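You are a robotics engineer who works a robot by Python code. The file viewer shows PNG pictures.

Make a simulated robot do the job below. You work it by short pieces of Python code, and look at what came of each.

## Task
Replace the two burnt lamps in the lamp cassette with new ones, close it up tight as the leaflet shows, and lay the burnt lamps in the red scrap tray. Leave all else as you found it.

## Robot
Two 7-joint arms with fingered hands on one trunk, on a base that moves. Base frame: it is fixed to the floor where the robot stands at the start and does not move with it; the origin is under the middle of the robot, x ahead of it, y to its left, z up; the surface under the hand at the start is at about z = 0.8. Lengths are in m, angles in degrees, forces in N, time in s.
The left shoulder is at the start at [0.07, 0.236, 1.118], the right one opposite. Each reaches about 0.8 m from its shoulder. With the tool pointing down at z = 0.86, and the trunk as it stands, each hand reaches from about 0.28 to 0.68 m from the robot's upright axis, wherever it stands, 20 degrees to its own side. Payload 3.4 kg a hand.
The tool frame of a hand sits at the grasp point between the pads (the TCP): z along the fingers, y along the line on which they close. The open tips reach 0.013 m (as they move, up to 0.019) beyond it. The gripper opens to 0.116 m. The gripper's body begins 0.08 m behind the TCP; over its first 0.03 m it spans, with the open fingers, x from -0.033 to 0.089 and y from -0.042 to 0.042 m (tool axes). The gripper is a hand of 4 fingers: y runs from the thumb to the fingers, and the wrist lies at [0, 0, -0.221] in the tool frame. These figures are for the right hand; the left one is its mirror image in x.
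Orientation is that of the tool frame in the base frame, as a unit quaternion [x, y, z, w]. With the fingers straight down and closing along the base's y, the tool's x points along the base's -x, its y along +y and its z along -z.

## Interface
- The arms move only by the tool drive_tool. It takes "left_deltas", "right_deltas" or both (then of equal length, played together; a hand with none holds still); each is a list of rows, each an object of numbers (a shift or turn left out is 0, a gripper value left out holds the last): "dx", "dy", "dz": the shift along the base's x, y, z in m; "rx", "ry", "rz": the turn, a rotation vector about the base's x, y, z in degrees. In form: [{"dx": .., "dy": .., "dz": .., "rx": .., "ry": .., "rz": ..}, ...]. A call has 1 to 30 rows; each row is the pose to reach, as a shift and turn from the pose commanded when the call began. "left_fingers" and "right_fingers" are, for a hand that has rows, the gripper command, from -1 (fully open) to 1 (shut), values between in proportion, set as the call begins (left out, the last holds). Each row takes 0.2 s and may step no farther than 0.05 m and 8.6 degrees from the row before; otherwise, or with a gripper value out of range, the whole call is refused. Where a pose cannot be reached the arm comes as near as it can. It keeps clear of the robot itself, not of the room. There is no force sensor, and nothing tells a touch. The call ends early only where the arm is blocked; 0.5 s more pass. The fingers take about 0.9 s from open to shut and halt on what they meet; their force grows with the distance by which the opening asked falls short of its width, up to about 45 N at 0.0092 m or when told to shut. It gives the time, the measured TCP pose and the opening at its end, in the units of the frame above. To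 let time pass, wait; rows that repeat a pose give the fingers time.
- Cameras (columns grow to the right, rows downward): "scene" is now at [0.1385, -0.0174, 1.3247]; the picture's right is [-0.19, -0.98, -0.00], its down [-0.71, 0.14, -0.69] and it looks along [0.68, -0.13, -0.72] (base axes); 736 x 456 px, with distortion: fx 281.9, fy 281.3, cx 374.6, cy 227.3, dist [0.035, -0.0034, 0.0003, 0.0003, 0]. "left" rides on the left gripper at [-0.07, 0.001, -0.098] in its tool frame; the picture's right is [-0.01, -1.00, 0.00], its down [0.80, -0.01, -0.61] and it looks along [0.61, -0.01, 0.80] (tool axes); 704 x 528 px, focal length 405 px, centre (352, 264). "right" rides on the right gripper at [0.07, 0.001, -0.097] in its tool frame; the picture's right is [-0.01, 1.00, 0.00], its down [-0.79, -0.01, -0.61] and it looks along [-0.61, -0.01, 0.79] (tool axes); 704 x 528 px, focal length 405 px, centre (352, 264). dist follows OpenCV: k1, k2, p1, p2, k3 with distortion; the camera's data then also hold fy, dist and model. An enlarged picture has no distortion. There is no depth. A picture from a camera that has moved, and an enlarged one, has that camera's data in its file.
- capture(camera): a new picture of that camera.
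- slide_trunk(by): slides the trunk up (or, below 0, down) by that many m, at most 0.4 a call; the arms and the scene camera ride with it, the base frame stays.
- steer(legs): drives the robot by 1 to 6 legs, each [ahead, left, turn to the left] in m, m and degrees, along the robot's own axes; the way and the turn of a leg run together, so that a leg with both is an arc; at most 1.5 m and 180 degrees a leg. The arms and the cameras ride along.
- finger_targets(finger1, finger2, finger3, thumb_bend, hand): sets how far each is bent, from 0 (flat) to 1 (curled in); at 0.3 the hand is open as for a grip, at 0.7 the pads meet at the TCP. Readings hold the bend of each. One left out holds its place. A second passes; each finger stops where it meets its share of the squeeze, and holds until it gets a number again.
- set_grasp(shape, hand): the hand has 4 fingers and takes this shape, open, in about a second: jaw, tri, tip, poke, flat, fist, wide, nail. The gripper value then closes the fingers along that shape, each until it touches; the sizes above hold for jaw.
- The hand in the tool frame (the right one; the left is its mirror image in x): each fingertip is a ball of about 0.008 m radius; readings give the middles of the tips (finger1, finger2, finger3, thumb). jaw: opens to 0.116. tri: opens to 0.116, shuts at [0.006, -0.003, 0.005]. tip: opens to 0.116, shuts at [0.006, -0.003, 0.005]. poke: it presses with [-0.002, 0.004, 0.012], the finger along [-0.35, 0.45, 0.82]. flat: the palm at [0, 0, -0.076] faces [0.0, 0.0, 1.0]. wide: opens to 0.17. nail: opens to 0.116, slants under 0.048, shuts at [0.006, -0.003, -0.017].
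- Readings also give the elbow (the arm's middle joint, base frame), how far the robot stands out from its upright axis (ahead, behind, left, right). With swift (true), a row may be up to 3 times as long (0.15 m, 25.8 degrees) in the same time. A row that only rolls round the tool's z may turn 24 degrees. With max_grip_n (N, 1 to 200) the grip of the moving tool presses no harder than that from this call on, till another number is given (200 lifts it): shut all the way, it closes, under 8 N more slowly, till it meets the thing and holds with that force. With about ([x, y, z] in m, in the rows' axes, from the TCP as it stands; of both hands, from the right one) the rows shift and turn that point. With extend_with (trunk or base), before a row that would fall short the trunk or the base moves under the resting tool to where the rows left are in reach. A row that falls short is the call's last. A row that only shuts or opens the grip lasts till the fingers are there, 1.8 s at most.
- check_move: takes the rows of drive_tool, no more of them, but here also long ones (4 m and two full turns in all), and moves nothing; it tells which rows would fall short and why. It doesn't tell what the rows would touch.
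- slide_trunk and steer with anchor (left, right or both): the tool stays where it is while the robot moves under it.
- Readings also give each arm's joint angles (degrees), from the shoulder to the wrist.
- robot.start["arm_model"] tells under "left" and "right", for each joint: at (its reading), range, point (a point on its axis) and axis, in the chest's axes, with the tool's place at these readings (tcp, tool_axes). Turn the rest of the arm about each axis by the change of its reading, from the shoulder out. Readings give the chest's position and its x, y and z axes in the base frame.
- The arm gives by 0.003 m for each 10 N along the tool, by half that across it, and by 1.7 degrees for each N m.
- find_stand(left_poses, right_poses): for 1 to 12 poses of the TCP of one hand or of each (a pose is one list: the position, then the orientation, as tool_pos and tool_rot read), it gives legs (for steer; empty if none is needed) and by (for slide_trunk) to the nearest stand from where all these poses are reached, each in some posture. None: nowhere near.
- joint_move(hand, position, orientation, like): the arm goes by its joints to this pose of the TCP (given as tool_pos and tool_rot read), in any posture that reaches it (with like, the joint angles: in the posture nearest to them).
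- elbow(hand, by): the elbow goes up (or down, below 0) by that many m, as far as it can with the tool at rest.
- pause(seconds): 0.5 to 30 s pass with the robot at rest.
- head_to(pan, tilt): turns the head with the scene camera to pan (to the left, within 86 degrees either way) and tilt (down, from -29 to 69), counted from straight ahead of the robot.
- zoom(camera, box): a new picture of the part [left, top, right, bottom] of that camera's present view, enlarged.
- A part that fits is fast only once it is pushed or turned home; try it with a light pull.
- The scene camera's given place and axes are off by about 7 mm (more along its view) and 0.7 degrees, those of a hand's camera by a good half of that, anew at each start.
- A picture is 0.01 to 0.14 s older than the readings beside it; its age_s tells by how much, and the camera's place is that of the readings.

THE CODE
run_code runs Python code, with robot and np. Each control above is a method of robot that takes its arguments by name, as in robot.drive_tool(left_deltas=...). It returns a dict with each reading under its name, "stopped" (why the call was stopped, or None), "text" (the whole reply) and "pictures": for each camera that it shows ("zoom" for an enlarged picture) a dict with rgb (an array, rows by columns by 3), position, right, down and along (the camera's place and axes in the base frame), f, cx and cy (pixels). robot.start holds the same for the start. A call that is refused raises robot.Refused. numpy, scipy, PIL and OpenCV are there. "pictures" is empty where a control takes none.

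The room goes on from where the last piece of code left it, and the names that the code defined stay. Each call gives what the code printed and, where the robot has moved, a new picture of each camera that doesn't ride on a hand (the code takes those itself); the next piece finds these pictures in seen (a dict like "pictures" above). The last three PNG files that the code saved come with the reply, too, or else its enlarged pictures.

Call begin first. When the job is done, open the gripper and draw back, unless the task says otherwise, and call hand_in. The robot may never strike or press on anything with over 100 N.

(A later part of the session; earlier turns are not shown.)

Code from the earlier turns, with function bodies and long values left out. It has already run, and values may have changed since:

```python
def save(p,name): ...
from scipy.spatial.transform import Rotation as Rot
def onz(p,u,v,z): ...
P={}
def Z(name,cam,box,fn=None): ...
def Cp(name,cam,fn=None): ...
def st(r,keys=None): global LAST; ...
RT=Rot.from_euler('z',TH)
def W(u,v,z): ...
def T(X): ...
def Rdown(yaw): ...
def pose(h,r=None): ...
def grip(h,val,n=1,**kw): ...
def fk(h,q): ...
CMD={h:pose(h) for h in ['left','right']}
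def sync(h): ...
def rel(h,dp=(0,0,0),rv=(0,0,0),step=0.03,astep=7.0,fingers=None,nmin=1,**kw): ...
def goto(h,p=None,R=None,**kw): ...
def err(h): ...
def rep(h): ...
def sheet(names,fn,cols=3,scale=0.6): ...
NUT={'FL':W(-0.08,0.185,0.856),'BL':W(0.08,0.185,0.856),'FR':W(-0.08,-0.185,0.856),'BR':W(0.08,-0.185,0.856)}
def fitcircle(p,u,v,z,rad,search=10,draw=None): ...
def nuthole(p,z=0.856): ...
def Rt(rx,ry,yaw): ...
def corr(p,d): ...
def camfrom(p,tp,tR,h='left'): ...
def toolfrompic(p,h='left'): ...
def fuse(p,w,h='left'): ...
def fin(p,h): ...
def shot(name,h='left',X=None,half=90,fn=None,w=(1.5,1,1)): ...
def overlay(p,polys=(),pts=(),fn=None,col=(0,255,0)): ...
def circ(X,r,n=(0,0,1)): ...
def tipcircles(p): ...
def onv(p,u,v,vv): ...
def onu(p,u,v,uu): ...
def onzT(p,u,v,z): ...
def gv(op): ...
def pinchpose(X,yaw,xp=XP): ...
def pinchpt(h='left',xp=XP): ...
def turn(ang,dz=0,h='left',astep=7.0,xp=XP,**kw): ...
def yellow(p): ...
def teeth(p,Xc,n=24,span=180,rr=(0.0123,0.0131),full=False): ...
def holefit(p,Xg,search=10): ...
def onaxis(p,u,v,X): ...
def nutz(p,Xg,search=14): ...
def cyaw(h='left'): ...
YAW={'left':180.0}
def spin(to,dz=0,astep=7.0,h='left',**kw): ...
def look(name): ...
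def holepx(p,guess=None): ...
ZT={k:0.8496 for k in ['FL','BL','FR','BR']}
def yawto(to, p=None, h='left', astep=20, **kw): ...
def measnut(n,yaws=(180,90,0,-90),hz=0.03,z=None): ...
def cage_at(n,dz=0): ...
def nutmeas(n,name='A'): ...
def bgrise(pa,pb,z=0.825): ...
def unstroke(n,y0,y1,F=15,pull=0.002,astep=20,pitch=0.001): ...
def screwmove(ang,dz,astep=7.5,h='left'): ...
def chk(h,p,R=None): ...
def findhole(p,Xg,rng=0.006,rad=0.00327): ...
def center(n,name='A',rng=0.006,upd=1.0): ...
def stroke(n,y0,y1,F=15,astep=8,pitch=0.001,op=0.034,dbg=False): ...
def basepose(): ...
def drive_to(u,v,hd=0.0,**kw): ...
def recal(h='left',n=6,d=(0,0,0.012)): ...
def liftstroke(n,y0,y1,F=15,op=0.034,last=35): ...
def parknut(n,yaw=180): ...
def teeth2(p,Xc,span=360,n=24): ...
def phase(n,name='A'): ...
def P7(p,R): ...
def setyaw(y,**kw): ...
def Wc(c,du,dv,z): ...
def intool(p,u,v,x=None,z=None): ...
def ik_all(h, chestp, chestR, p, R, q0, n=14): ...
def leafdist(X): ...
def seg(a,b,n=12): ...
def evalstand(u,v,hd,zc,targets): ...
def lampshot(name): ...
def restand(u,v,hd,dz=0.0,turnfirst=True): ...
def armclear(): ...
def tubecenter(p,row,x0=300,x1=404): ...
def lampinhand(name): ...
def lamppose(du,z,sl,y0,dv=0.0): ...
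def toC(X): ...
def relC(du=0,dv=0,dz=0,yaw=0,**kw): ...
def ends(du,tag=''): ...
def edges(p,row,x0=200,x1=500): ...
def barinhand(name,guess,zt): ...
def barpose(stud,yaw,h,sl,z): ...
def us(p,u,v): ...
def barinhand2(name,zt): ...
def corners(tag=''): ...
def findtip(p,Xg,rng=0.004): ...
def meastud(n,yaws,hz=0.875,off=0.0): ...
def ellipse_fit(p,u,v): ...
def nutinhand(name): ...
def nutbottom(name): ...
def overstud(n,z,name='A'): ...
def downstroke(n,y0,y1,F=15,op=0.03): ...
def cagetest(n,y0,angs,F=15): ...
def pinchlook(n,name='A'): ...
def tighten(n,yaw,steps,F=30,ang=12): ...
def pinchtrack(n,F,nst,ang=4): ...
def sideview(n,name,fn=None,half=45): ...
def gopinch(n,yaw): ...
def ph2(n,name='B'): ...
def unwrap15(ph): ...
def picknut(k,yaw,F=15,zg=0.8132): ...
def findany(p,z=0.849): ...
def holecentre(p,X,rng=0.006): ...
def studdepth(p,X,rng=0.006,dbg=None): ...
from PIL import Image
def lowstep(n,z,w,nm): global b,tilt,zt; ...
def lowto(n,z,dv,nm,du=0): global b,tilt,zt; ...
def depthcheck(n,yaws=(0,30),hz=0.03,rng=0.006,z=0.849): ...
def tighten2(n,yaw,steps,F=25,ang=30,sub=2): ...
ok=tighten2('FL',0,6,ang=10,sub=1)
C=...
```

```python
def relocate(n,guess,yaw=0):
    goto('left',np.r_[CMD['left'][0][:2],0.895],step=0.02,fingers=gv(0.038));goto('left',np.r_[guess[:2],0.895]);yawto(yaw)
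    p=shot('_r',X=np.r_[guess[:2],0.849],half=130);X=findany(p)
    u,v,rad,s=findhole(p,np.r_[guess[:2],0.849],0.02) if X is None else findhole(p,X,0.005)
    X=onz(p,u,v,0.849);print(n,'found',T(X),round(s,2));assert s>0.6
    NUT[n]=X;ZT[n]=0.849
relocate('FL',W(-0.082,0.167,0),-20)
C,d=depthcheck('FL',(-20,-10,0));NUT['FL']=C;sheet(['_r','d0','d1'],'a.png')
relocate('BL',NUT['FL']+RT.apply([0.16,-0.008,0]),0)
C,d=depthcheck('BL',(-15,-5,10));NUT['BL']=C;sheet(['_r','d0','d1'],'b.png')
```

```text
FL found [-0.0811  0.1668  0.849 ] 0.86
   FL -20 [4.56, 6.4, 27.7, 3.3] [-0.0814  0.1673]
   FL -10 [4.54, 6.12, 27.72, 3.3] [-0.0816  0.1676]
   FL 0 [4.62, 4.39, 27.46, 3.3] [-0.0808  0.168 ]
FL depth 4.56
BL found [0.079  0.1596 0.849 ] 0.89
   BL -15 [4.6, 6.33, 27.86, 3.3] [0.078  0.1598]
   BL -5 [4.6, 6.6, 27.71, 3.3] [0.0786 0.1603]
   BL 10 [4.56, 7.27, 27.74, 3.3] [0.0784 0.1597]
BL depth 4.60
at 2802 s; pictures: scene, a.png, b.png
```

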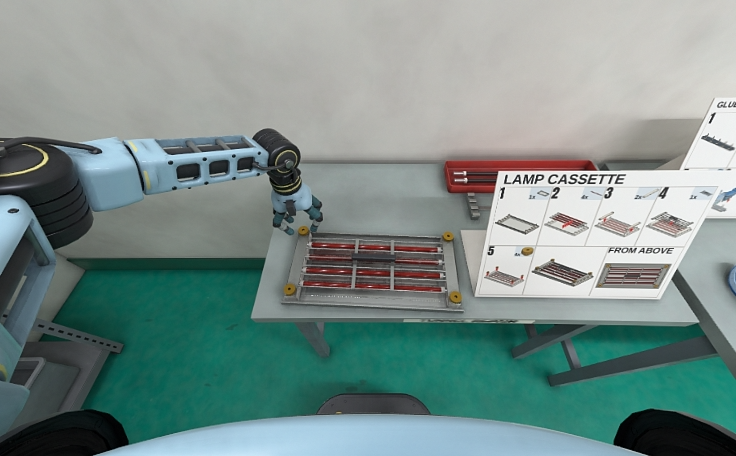

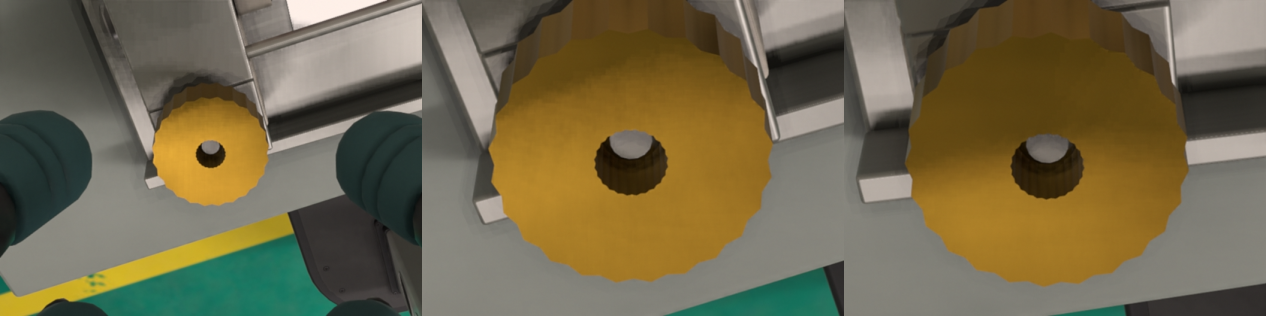

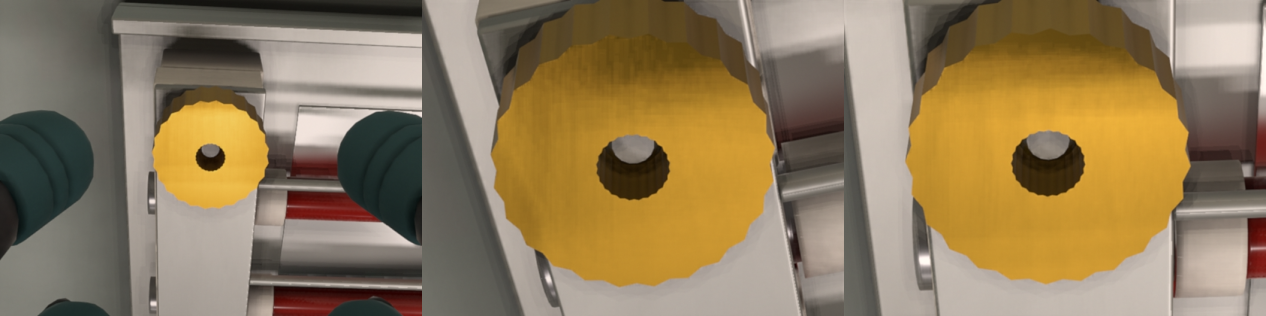

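```python
fl,bl=T(NUT['FL']),T(NUT['BL']);ca=np.degrees(np.arctan2(bl[1]-fl[1],bl[0]-fl[0]));mid=(fl+bl)/2
cc=mid[:2]+0.185*np.array([np.sin(np.radians(ca)),-np.cos(np.radians(ca))]);print(cc,ca)
goto('left',np.r_[CMD['left'][0][:2],0.92]);yawto(90+ca)
goto('left',W(cc[0],cc[1],0.92),fingers=gv(0.04));goto('left',W(cc[0],cc[1],0.90))
p=Cp('v','left');fin(p,'left')
Rc=Rot.from_euler('z',ca,degrees=True)
box=np.array([W(*(np.r_[cc,0.873]+Rc.apply([a,b_,0]))) for a,b_ in [(-.007,-.045),(.007,-.045),(.007,.045),(-.007,.045),(-.007,-.045)]])
Image.fromarray(overlay(p,[box])).save('v.png')
save(P['G1'],'g1.png');save(P['hd2'],'g2.png')
```

```text
[-0.0104 -0.021 ] -2.7572362630290335
at 2808 s; pictures: scene, v.png, g1.png, g2.png
```

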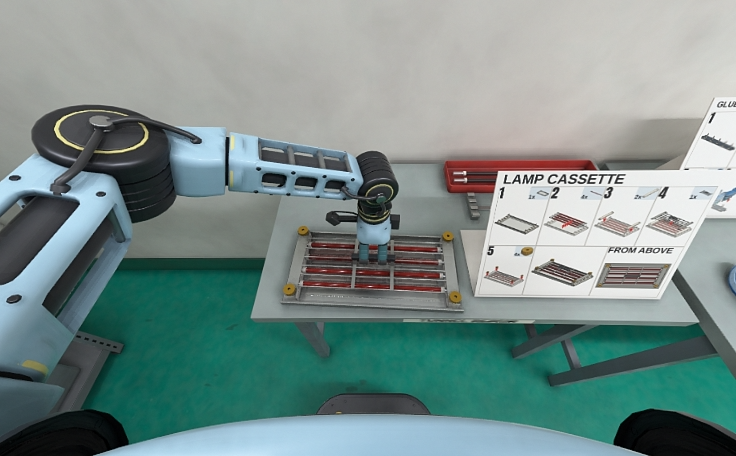

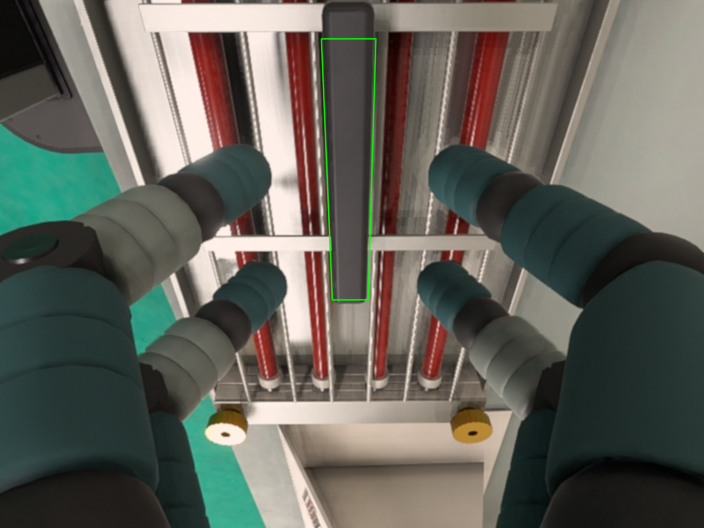

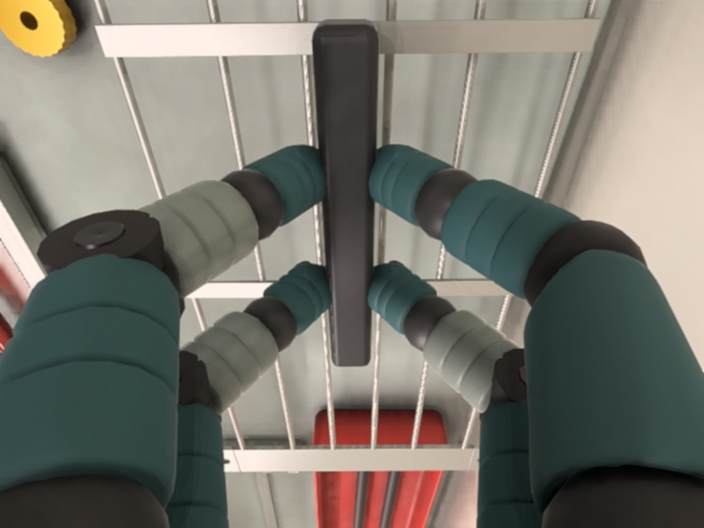

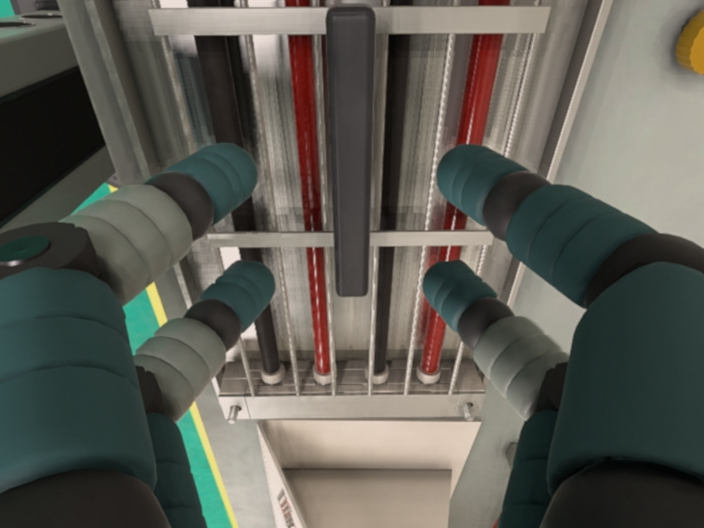

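```python
for k in ['hd2','hd3','G1']:
    if 'cmd' in P[k]: print(k,T(P[k]['cmd'][0]))
goto('left',W(cc[0],cc[1],0.870),step=0.01)
r=grip('left',1,max_grip_n=35);print(r['left_fingertips'])
p=Cp('v','left');save(p,'v0.png')
rel('left',RT.apply([0.005,0.021,0]),(0,0,2.8),step=0.003);YAW['left']+=2.8
print(err('left'))
p=Cp('v','left');save(p,'v1.png')
grip('left',gv(0.04))
rel('left',(0,0,0.04),step=0.012)
p=Cp('v','left');save(p,'v2.png')
```

```text
hd2 [-0.0095 -0.005   0.905 ]
hd3 [-0.0095 -0.005   0.8695]
G1 [ 0.268 -0.005  0.91 ]
[[-0.0183, 0.011, 0.006], [0.0189, 0.0115, 0.007], [0.0187, -0.0119, 0.0055], [-0.0193, -0.0107, 0.0062]]
STOPPED stopped in row 1 (left hand): the arm was blocked; the commanded pose is now the measured one
time_s: 2812.0
left_tool_pos: [0.5974, -0.1129, 0.8833]
left_tool_rot: [0.746, -0.666, 0.003, 0.005]
left_opening: 0.0052
left_shape: jaw
left_bend: [0.77, 0.71, 0.78, 0.76]
left_fingertips: [[-0.0194, -0.0041, -0.0042], [0.0193, 0.0069, 0.0025], [0.0194, 0.005, -0.0041], [-0.0181, -0.0063, 0.0013]]
left_joint angles: [86.3, 10.5, -113.0, 84.2, -91.0, 65.5, 71.6]
left_elbow: [0.4548, 0.1323, 1.2258]
right_tool_pos: [0.383, -0.6089, 1.1555]
right_tool_rot: [-0.081, 0.997, 0.001, -0.001]
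right_opening: 0.1159
right_shape: jaw
right_bend: [0.3, 0.3, 0.3, 0.3]
right_fingertips: [[0.0189, 0.0666, 0
Traceback (most recent call last):
  File "code174", line 6, in <module>
    rel('left',RT.apply([0.005,0.021,0]),(0,0,2.8),step=0.003);YAW['left']+=2.8
    ~~~^^^^^^^^^^^^^^^^^^^^^^^^^^^^^^^^^^^^^^^^^^^^^^^^^^^^^^^
  File "code12", line 17, in rel
    print(r['text'][:600]); sync(h); raise RuntimeError('stopped')
                                     ^^^^^^^^^^^^^^^^^^^^^^^^^^^^^
RuntimeError: stopped
at 2812 s; pictures: scene, v0.png
```

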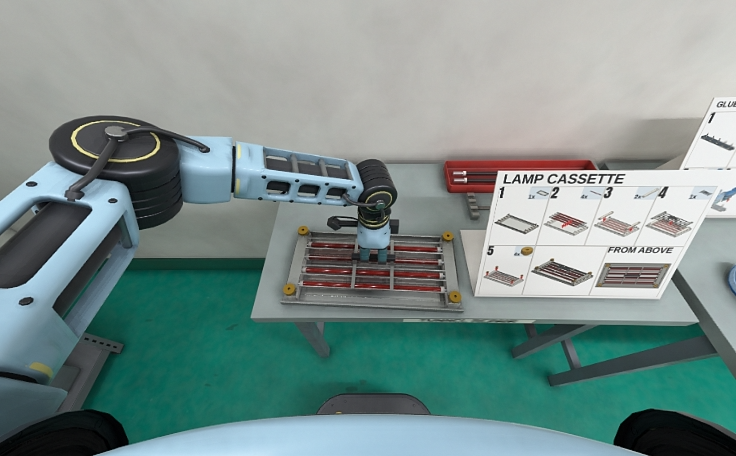

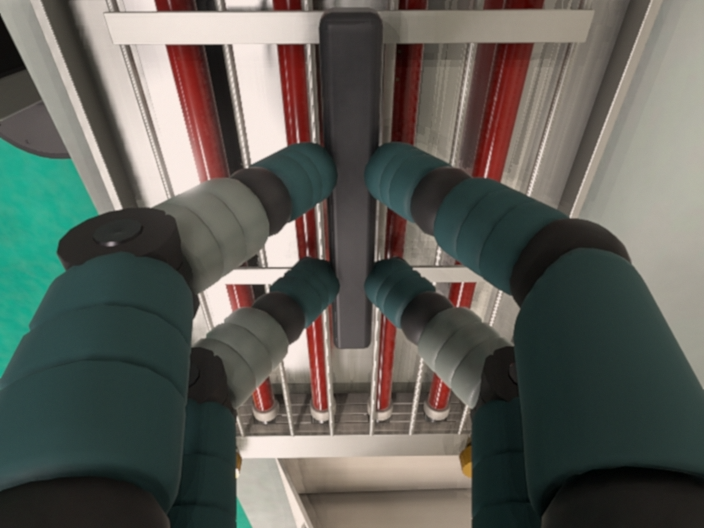

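```python
print(LAST['text'][:2500])
p=Cp('v','left');save(p,'v0.png')
rel('left',(0,0,0.01),step=0.005)
grip('left',gv(0.04))
rel('left',(0,0,0.012),step=0.012)
recal(n=6)
YAW['left']=90+ca;goto('left',W(cc[0],cc[1],0.90),Rdown(90+ca))
p=Cp('v','left');fin(p,'left');Image.fromarray(overlay(p,[box])).save('v1.png')
```

```text
time_s: 2812.0
left_tool_pos: [0.5974, -0.1129, 0.8833]
left_tool_rot: [0.746, -0.666, 0.003, 0.005]
left_opening: 0.0052
left_shape: jaw
left_bend: [0.77, 0.71, 0.78, 0.76]
left_fingertips: [[-0.0194, -0.0041, -0.0042], [0.0193, 0.0069, 0.0025], [0.0194, 0.005, -0.0041], [-0.0181, -0.0063, 0.0013]]
left_joint angles: [86.3, 10.5, -113.0, 84.2, -91.0, 65.5, 71.6]
left_elbow: [0.4548, 0.1323, 1.2258]
right_tool_pos: [0.383, -0.6089, 1.1555]
right_tool_rot: [-0.081, 0.997, 0.001, -0.001]
right_opening: 0.1159
right_shape: jaw
right_bend: [0.3, 0.3, 0.3, 0.3]
right_fingertips: [[0.0189, 0.0666, 0.0054], [-0.0191, 0.0661, 0.0055], [-0.0186, -0.0659, 0.0051], [0.0193, -0.066, 0.0042]]
right_joint angles: [90.4, 142.9, -61.9, 137.4, -68.5, 109.1, 88.1]
right_elbow: [0.0957, -0.621, 1.2708]
left joints allow a turn about the tool's z of: [240.0, -100.0]
trunk travel left (down, up): [-0.764, 0.176]
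robot x, y, heading: [0.1615, -0.1794, 9.4]
stands out: [0.495, 0.263, 0.327, 0.535]
chest position: [0.161, -0.1828, 1.257]
chest axes: [[0.9866, 0.1631, -0.001], [-0.1631, 0.9866, 0.0016], [0.0013, -0.0014, 1.0]]
head pan, tilt: [0.0, 55.1]
stopped in row 1 (left hand): the arm was blocked; the commanded pose is now the measured one
recal [0.7 0.6 0.3] [ 0.37 -0.35 -0.11] [0.7 0.7 0.8]
at 2820 s; pictures: scene, v0.png, v1.png
```

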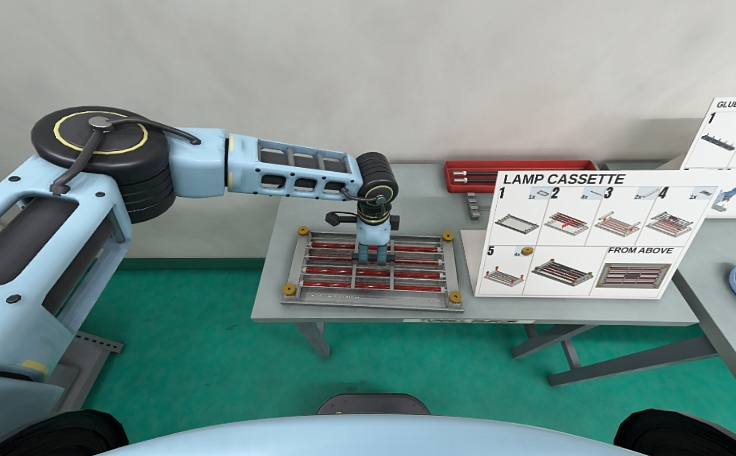

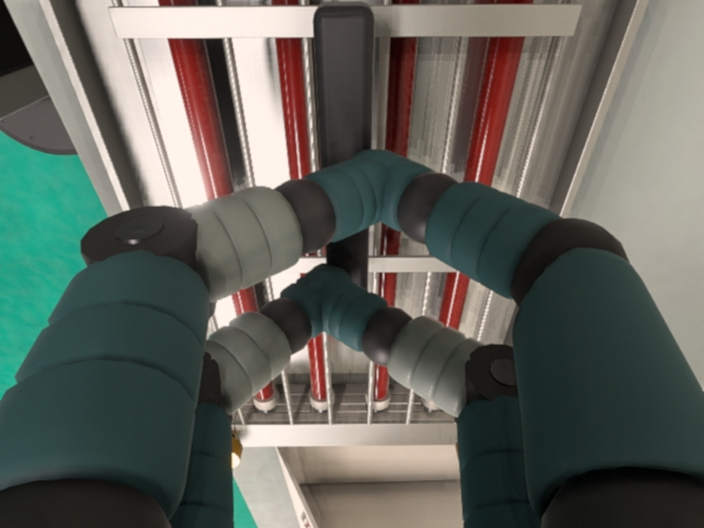

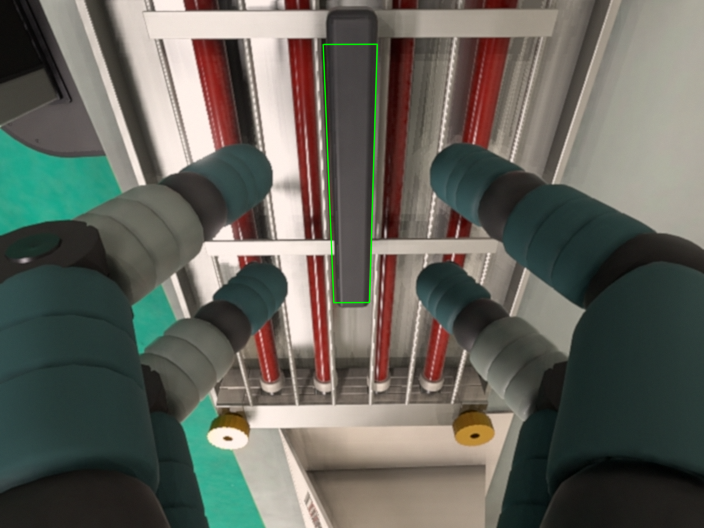

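```python
goto('left',W(cc[0],cc[1],0.8665),step=0.01)
r=grip('left',1,max_grip_n=15);r=st(robot.pause(seconds=1.0));print(r['left_fingertips'],err('left'))
p=Cp('v','left');save(p,'v0.png')
t=np.array(r['left_fingertips'])
if np.abs(t[:,1]).min()>0.009 and abs(err('left')[0][2])<3.5:
    for i in range(3):
        r=rel('left',RT.apply([0.005,0.021,0])/3,(0,0,2.8/3),step=0.002);YAW['left']+=2.8/3
        e=err('left');print(r['left_fingertips'],e)
        if np.abs(e[0]).max()>6: break
    p=Cp('v','left');save(p,'v1.png')
grip('left',gv(0.04))
rel('left',(0,0,0.035),step=0.012)
p=Cp('v','left');fin(p,'left');save(p,'v2.png')
```

```text
STOPPED stopped (left hand): the arm was blocked; the commanded pose is now the measured one
[[-0.0184, 0.0062, 0.0013], [0.0186, 0.003, -0.0004], [0.0193, -0.005, 0.0017], [-0.0175, -0.0022, 0.0023]] (array([-2.3564, -3.5446, 15.2   ]), array([ 0.4324, -0.5346, -0.2191]))
STOPPED stopped in row 1 (left hand): the arm was blocked; the commanded pose is now the measured one
at 2826 s; pictures: scene, v0.png, v2.png
```

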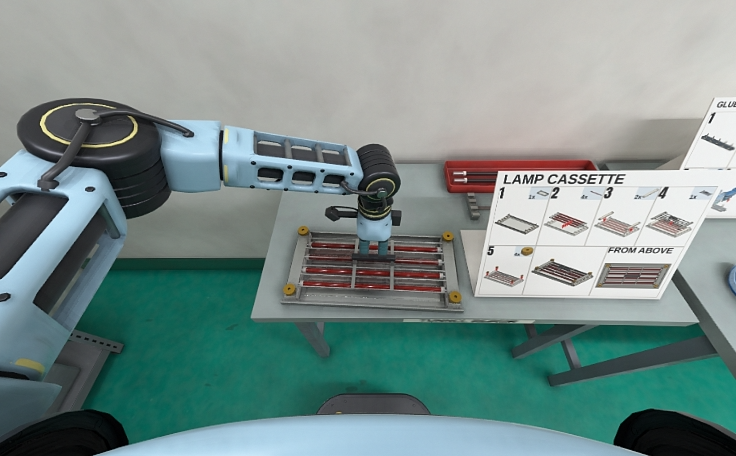

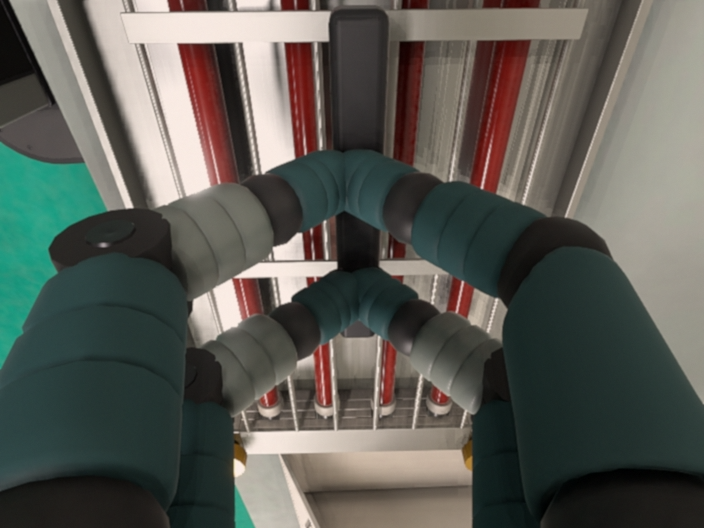

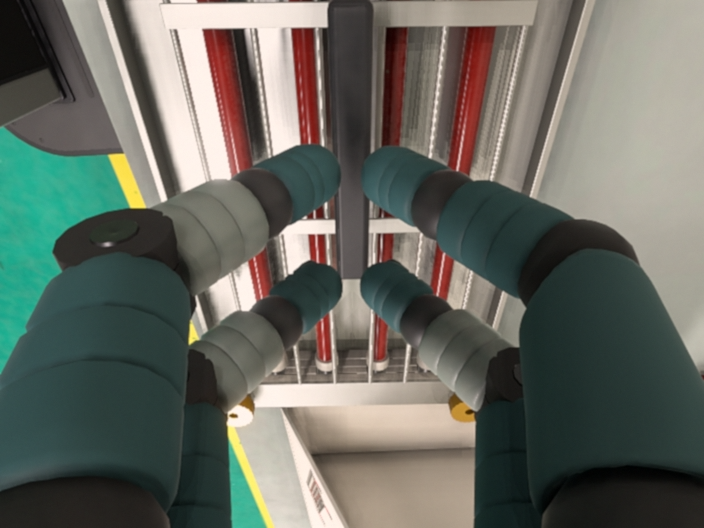

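```python
sync('left');grip('left',gv(0.038));rel('left',(0,0,0.015));recal(n=6)
YAW['left']=90;goto('left',W(cc[0],cc[1],0.925),Rdown(90));print(LAST['left_opening'],T(pose('left')[0]))
Rc=Rot.from_euler('z',ca,degrees=True)
for n,a in [('FR',-0.08),('BR',0.08)]:
    NUT[n]=W(*(np.r_[cc,0.849]+Rc.apply([a,-0.185,0])));print(n,T(NUT[n]))
    chk('left',NUT[n]+RT.apply([0,0.02,0.04]))
```

```text
recal [-0.  -0.1 -0.7] [-0.01  0.01  0.08] [0.8 0.7 0.7]
0.0383 [-0.0084 -0.0211  0.9258]
FR [-0.0992 -0.202   0.849 ]
every row is in reach
left fingertips at the last pose, as now bent (base frame): [[0.504, -0.27, 0.884], [0.51, -0.307, 0.885], [0.563, -0.298, 0.884], [0.558, -0.262, 0.884]]
BR [ 0.0606 -0.2097  0.849 ]
left hand would fall short: row 3, 4 (row 3: the arm would meet the robot's body; short by 0.004 m and 0.0 degrees; no clear posture reaches the last pose from here; it does with the base 0.071 m ahead and -0.071 to the left; it does with the tool turned by [-18.0, -24.0, 0.0] degrees about the base axes; with extend_with the robot looks for a place from which the rows are in reach)
left fingertips at the last pose, as now bent (base frame): [[0.663, -0.251, 0.884], [0.669, -0.289, 0.885], [0.722, -0.28, 0.884], [0.716, -0.244, 0.884]]
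at 2833 s; pictures: scene
```

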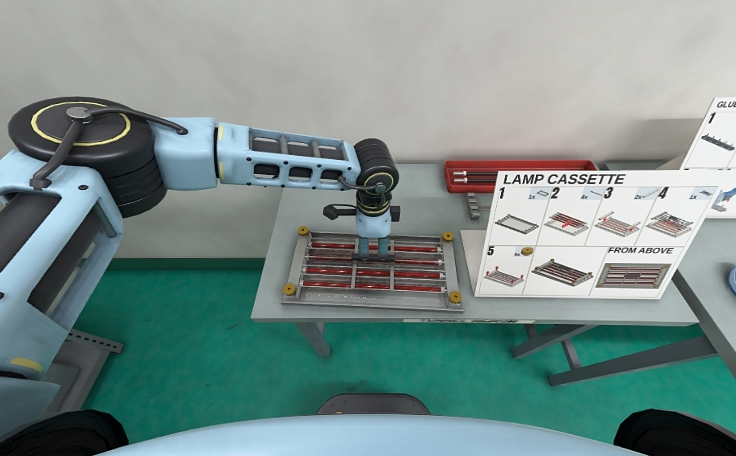

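```python
r=drive_to(-0.385,-0.109,0);recal(n=6);YAW['left']=90;goto('left',None,Rdown(90))
res={}
for n in ['BR','FR']:
    X=NUT[n];goto('left',X+RT.apply([0,0.008,0.06]));ds=[]
    for i,y in enumerate((90,70,110) if n=='BR' else (90,40,10)):
        yawto(y,X+RT.apply([0,0.008,0.035]));p=shot('%s%d'%(n,i),X=X,half=58);d=studdepth(p,X,0.008);print(n,y,d,T(holecentre(p,X,0.008)[0]))
    yawto(90);rel('left',(0,0,0.025))
sheet(['BR0','BR1','BR2','FR0','FR1','FR2'],'a.png')
```

```text
base (array([-0.3867, -0.1057]), 0.0) None
recal [ 1.1 -0.   0.4] [-0.04  0.1   0.03] [0.9 0.7 0.6]
BR 90 [4.66, 3.77, 29.21, 3.29] [ 0.0615 -0.2096  0.849 ]
BR 70 [4.66, 3.73, 28.98, 3.29] [ 0.0614 -0.21    0.849 ]
BR 110 [4.66, 3.83, 29.35, 3.31] [ 0.0614 -0.2098  0.849 ]
FR 90 [4.66, 3.11, 29.03, 3.29] [-0.0981 -0.2016  0.849 ]
FR 40 [4.66, 4.45, 28.06, 3.28] [-0.0983 -0.2026  0.849 ]
FR 10 [4.72, 3.21, 27.21, 3.31] [-0.0992 -0.2023  0.849 ]
at 2854 s; pictures: scene, a.png
```

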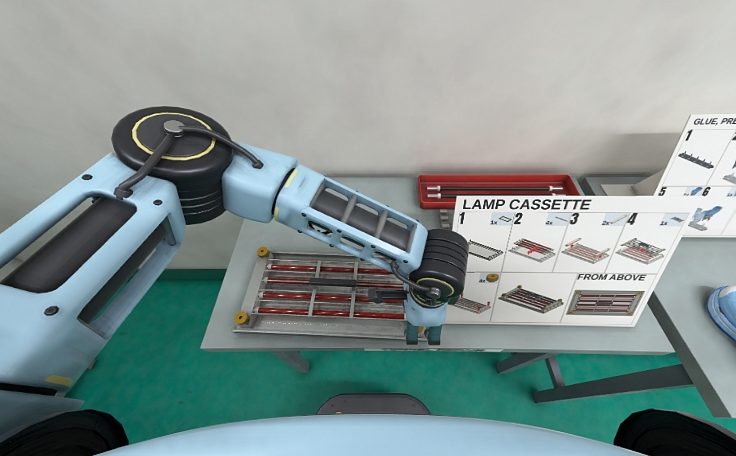

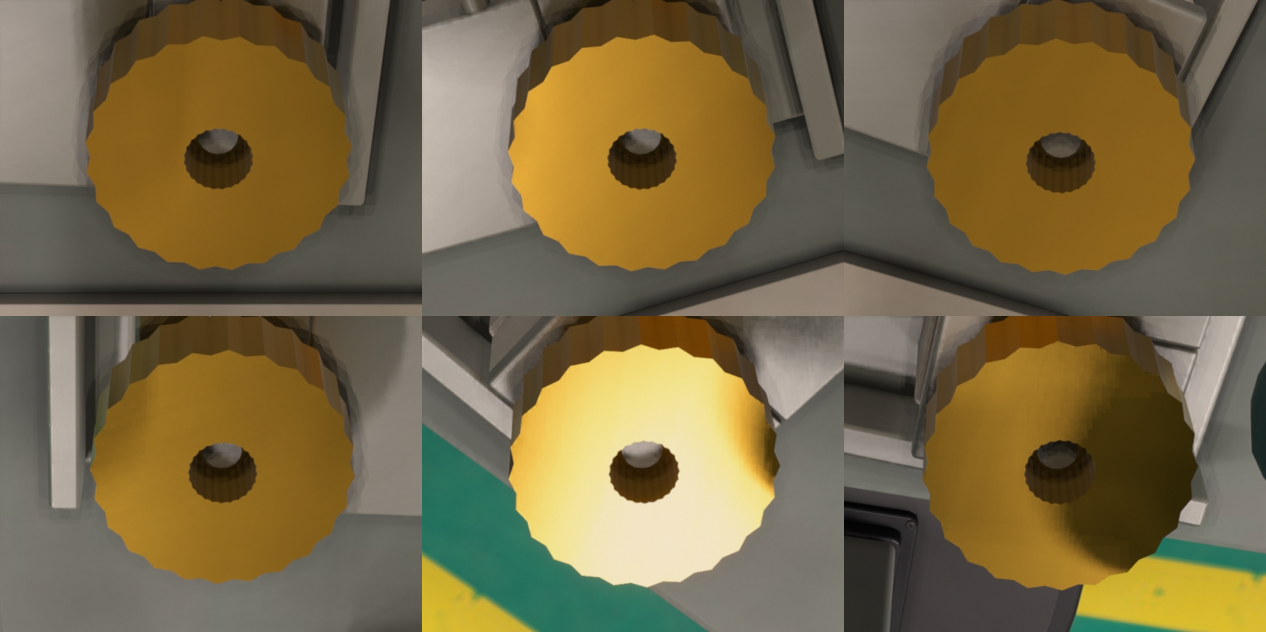

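```python
goto('left',W(-0.08,-0.10,0.95))
goto('left',W(-0.01,0.06,1.02),fingers=-1)
p=Cp('v','left');save(p,'v.png')
goto('left',W(-0.08,0.25,1.05))
s=Z('sc','scene',[220,225,460,375]);save(s,'s.png')
s=Z('sc2','scene',[400,140,620,276]);save(s,'s2.png')
```

```text
at 2861 s; pictures: scene, v.png, s.png, s2.png
```

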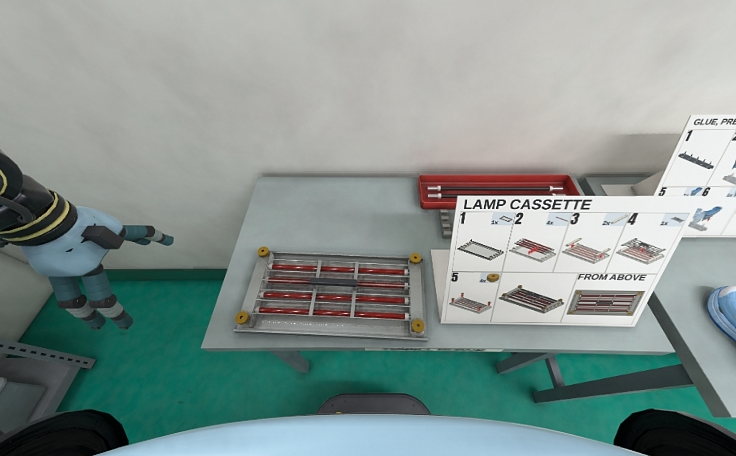

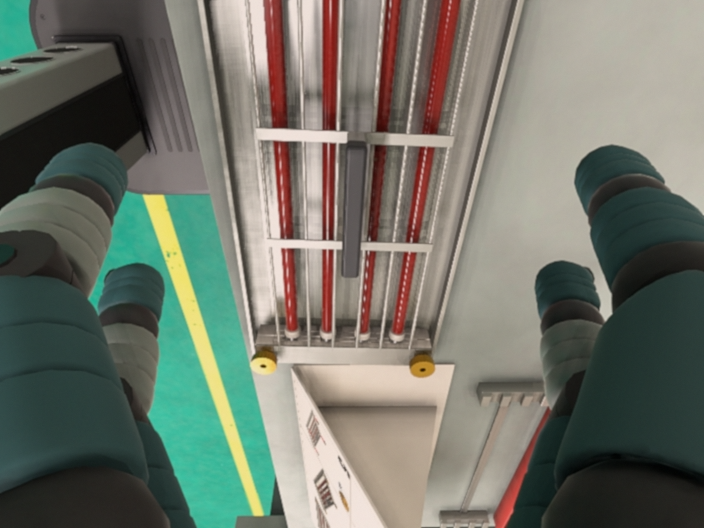

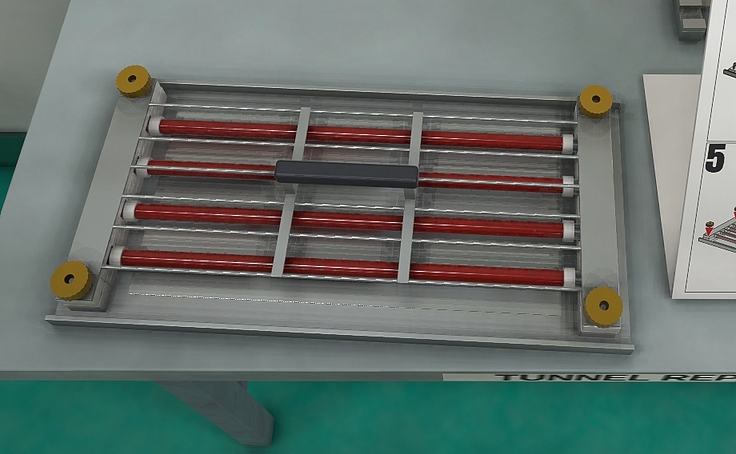

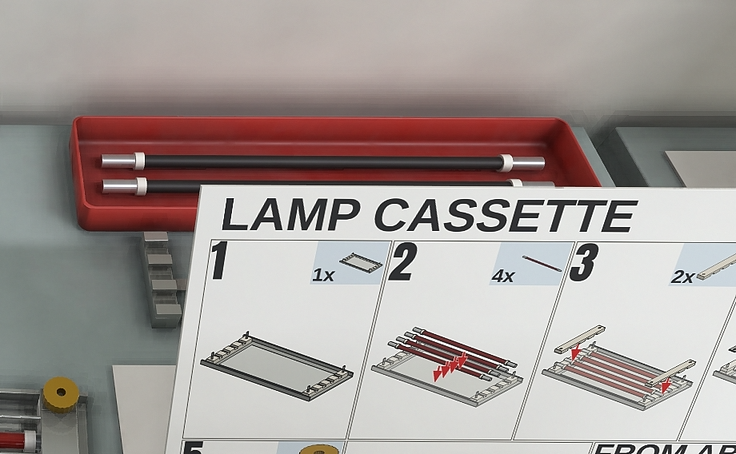

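Request:
hand_in()

```text
Handed in.
```

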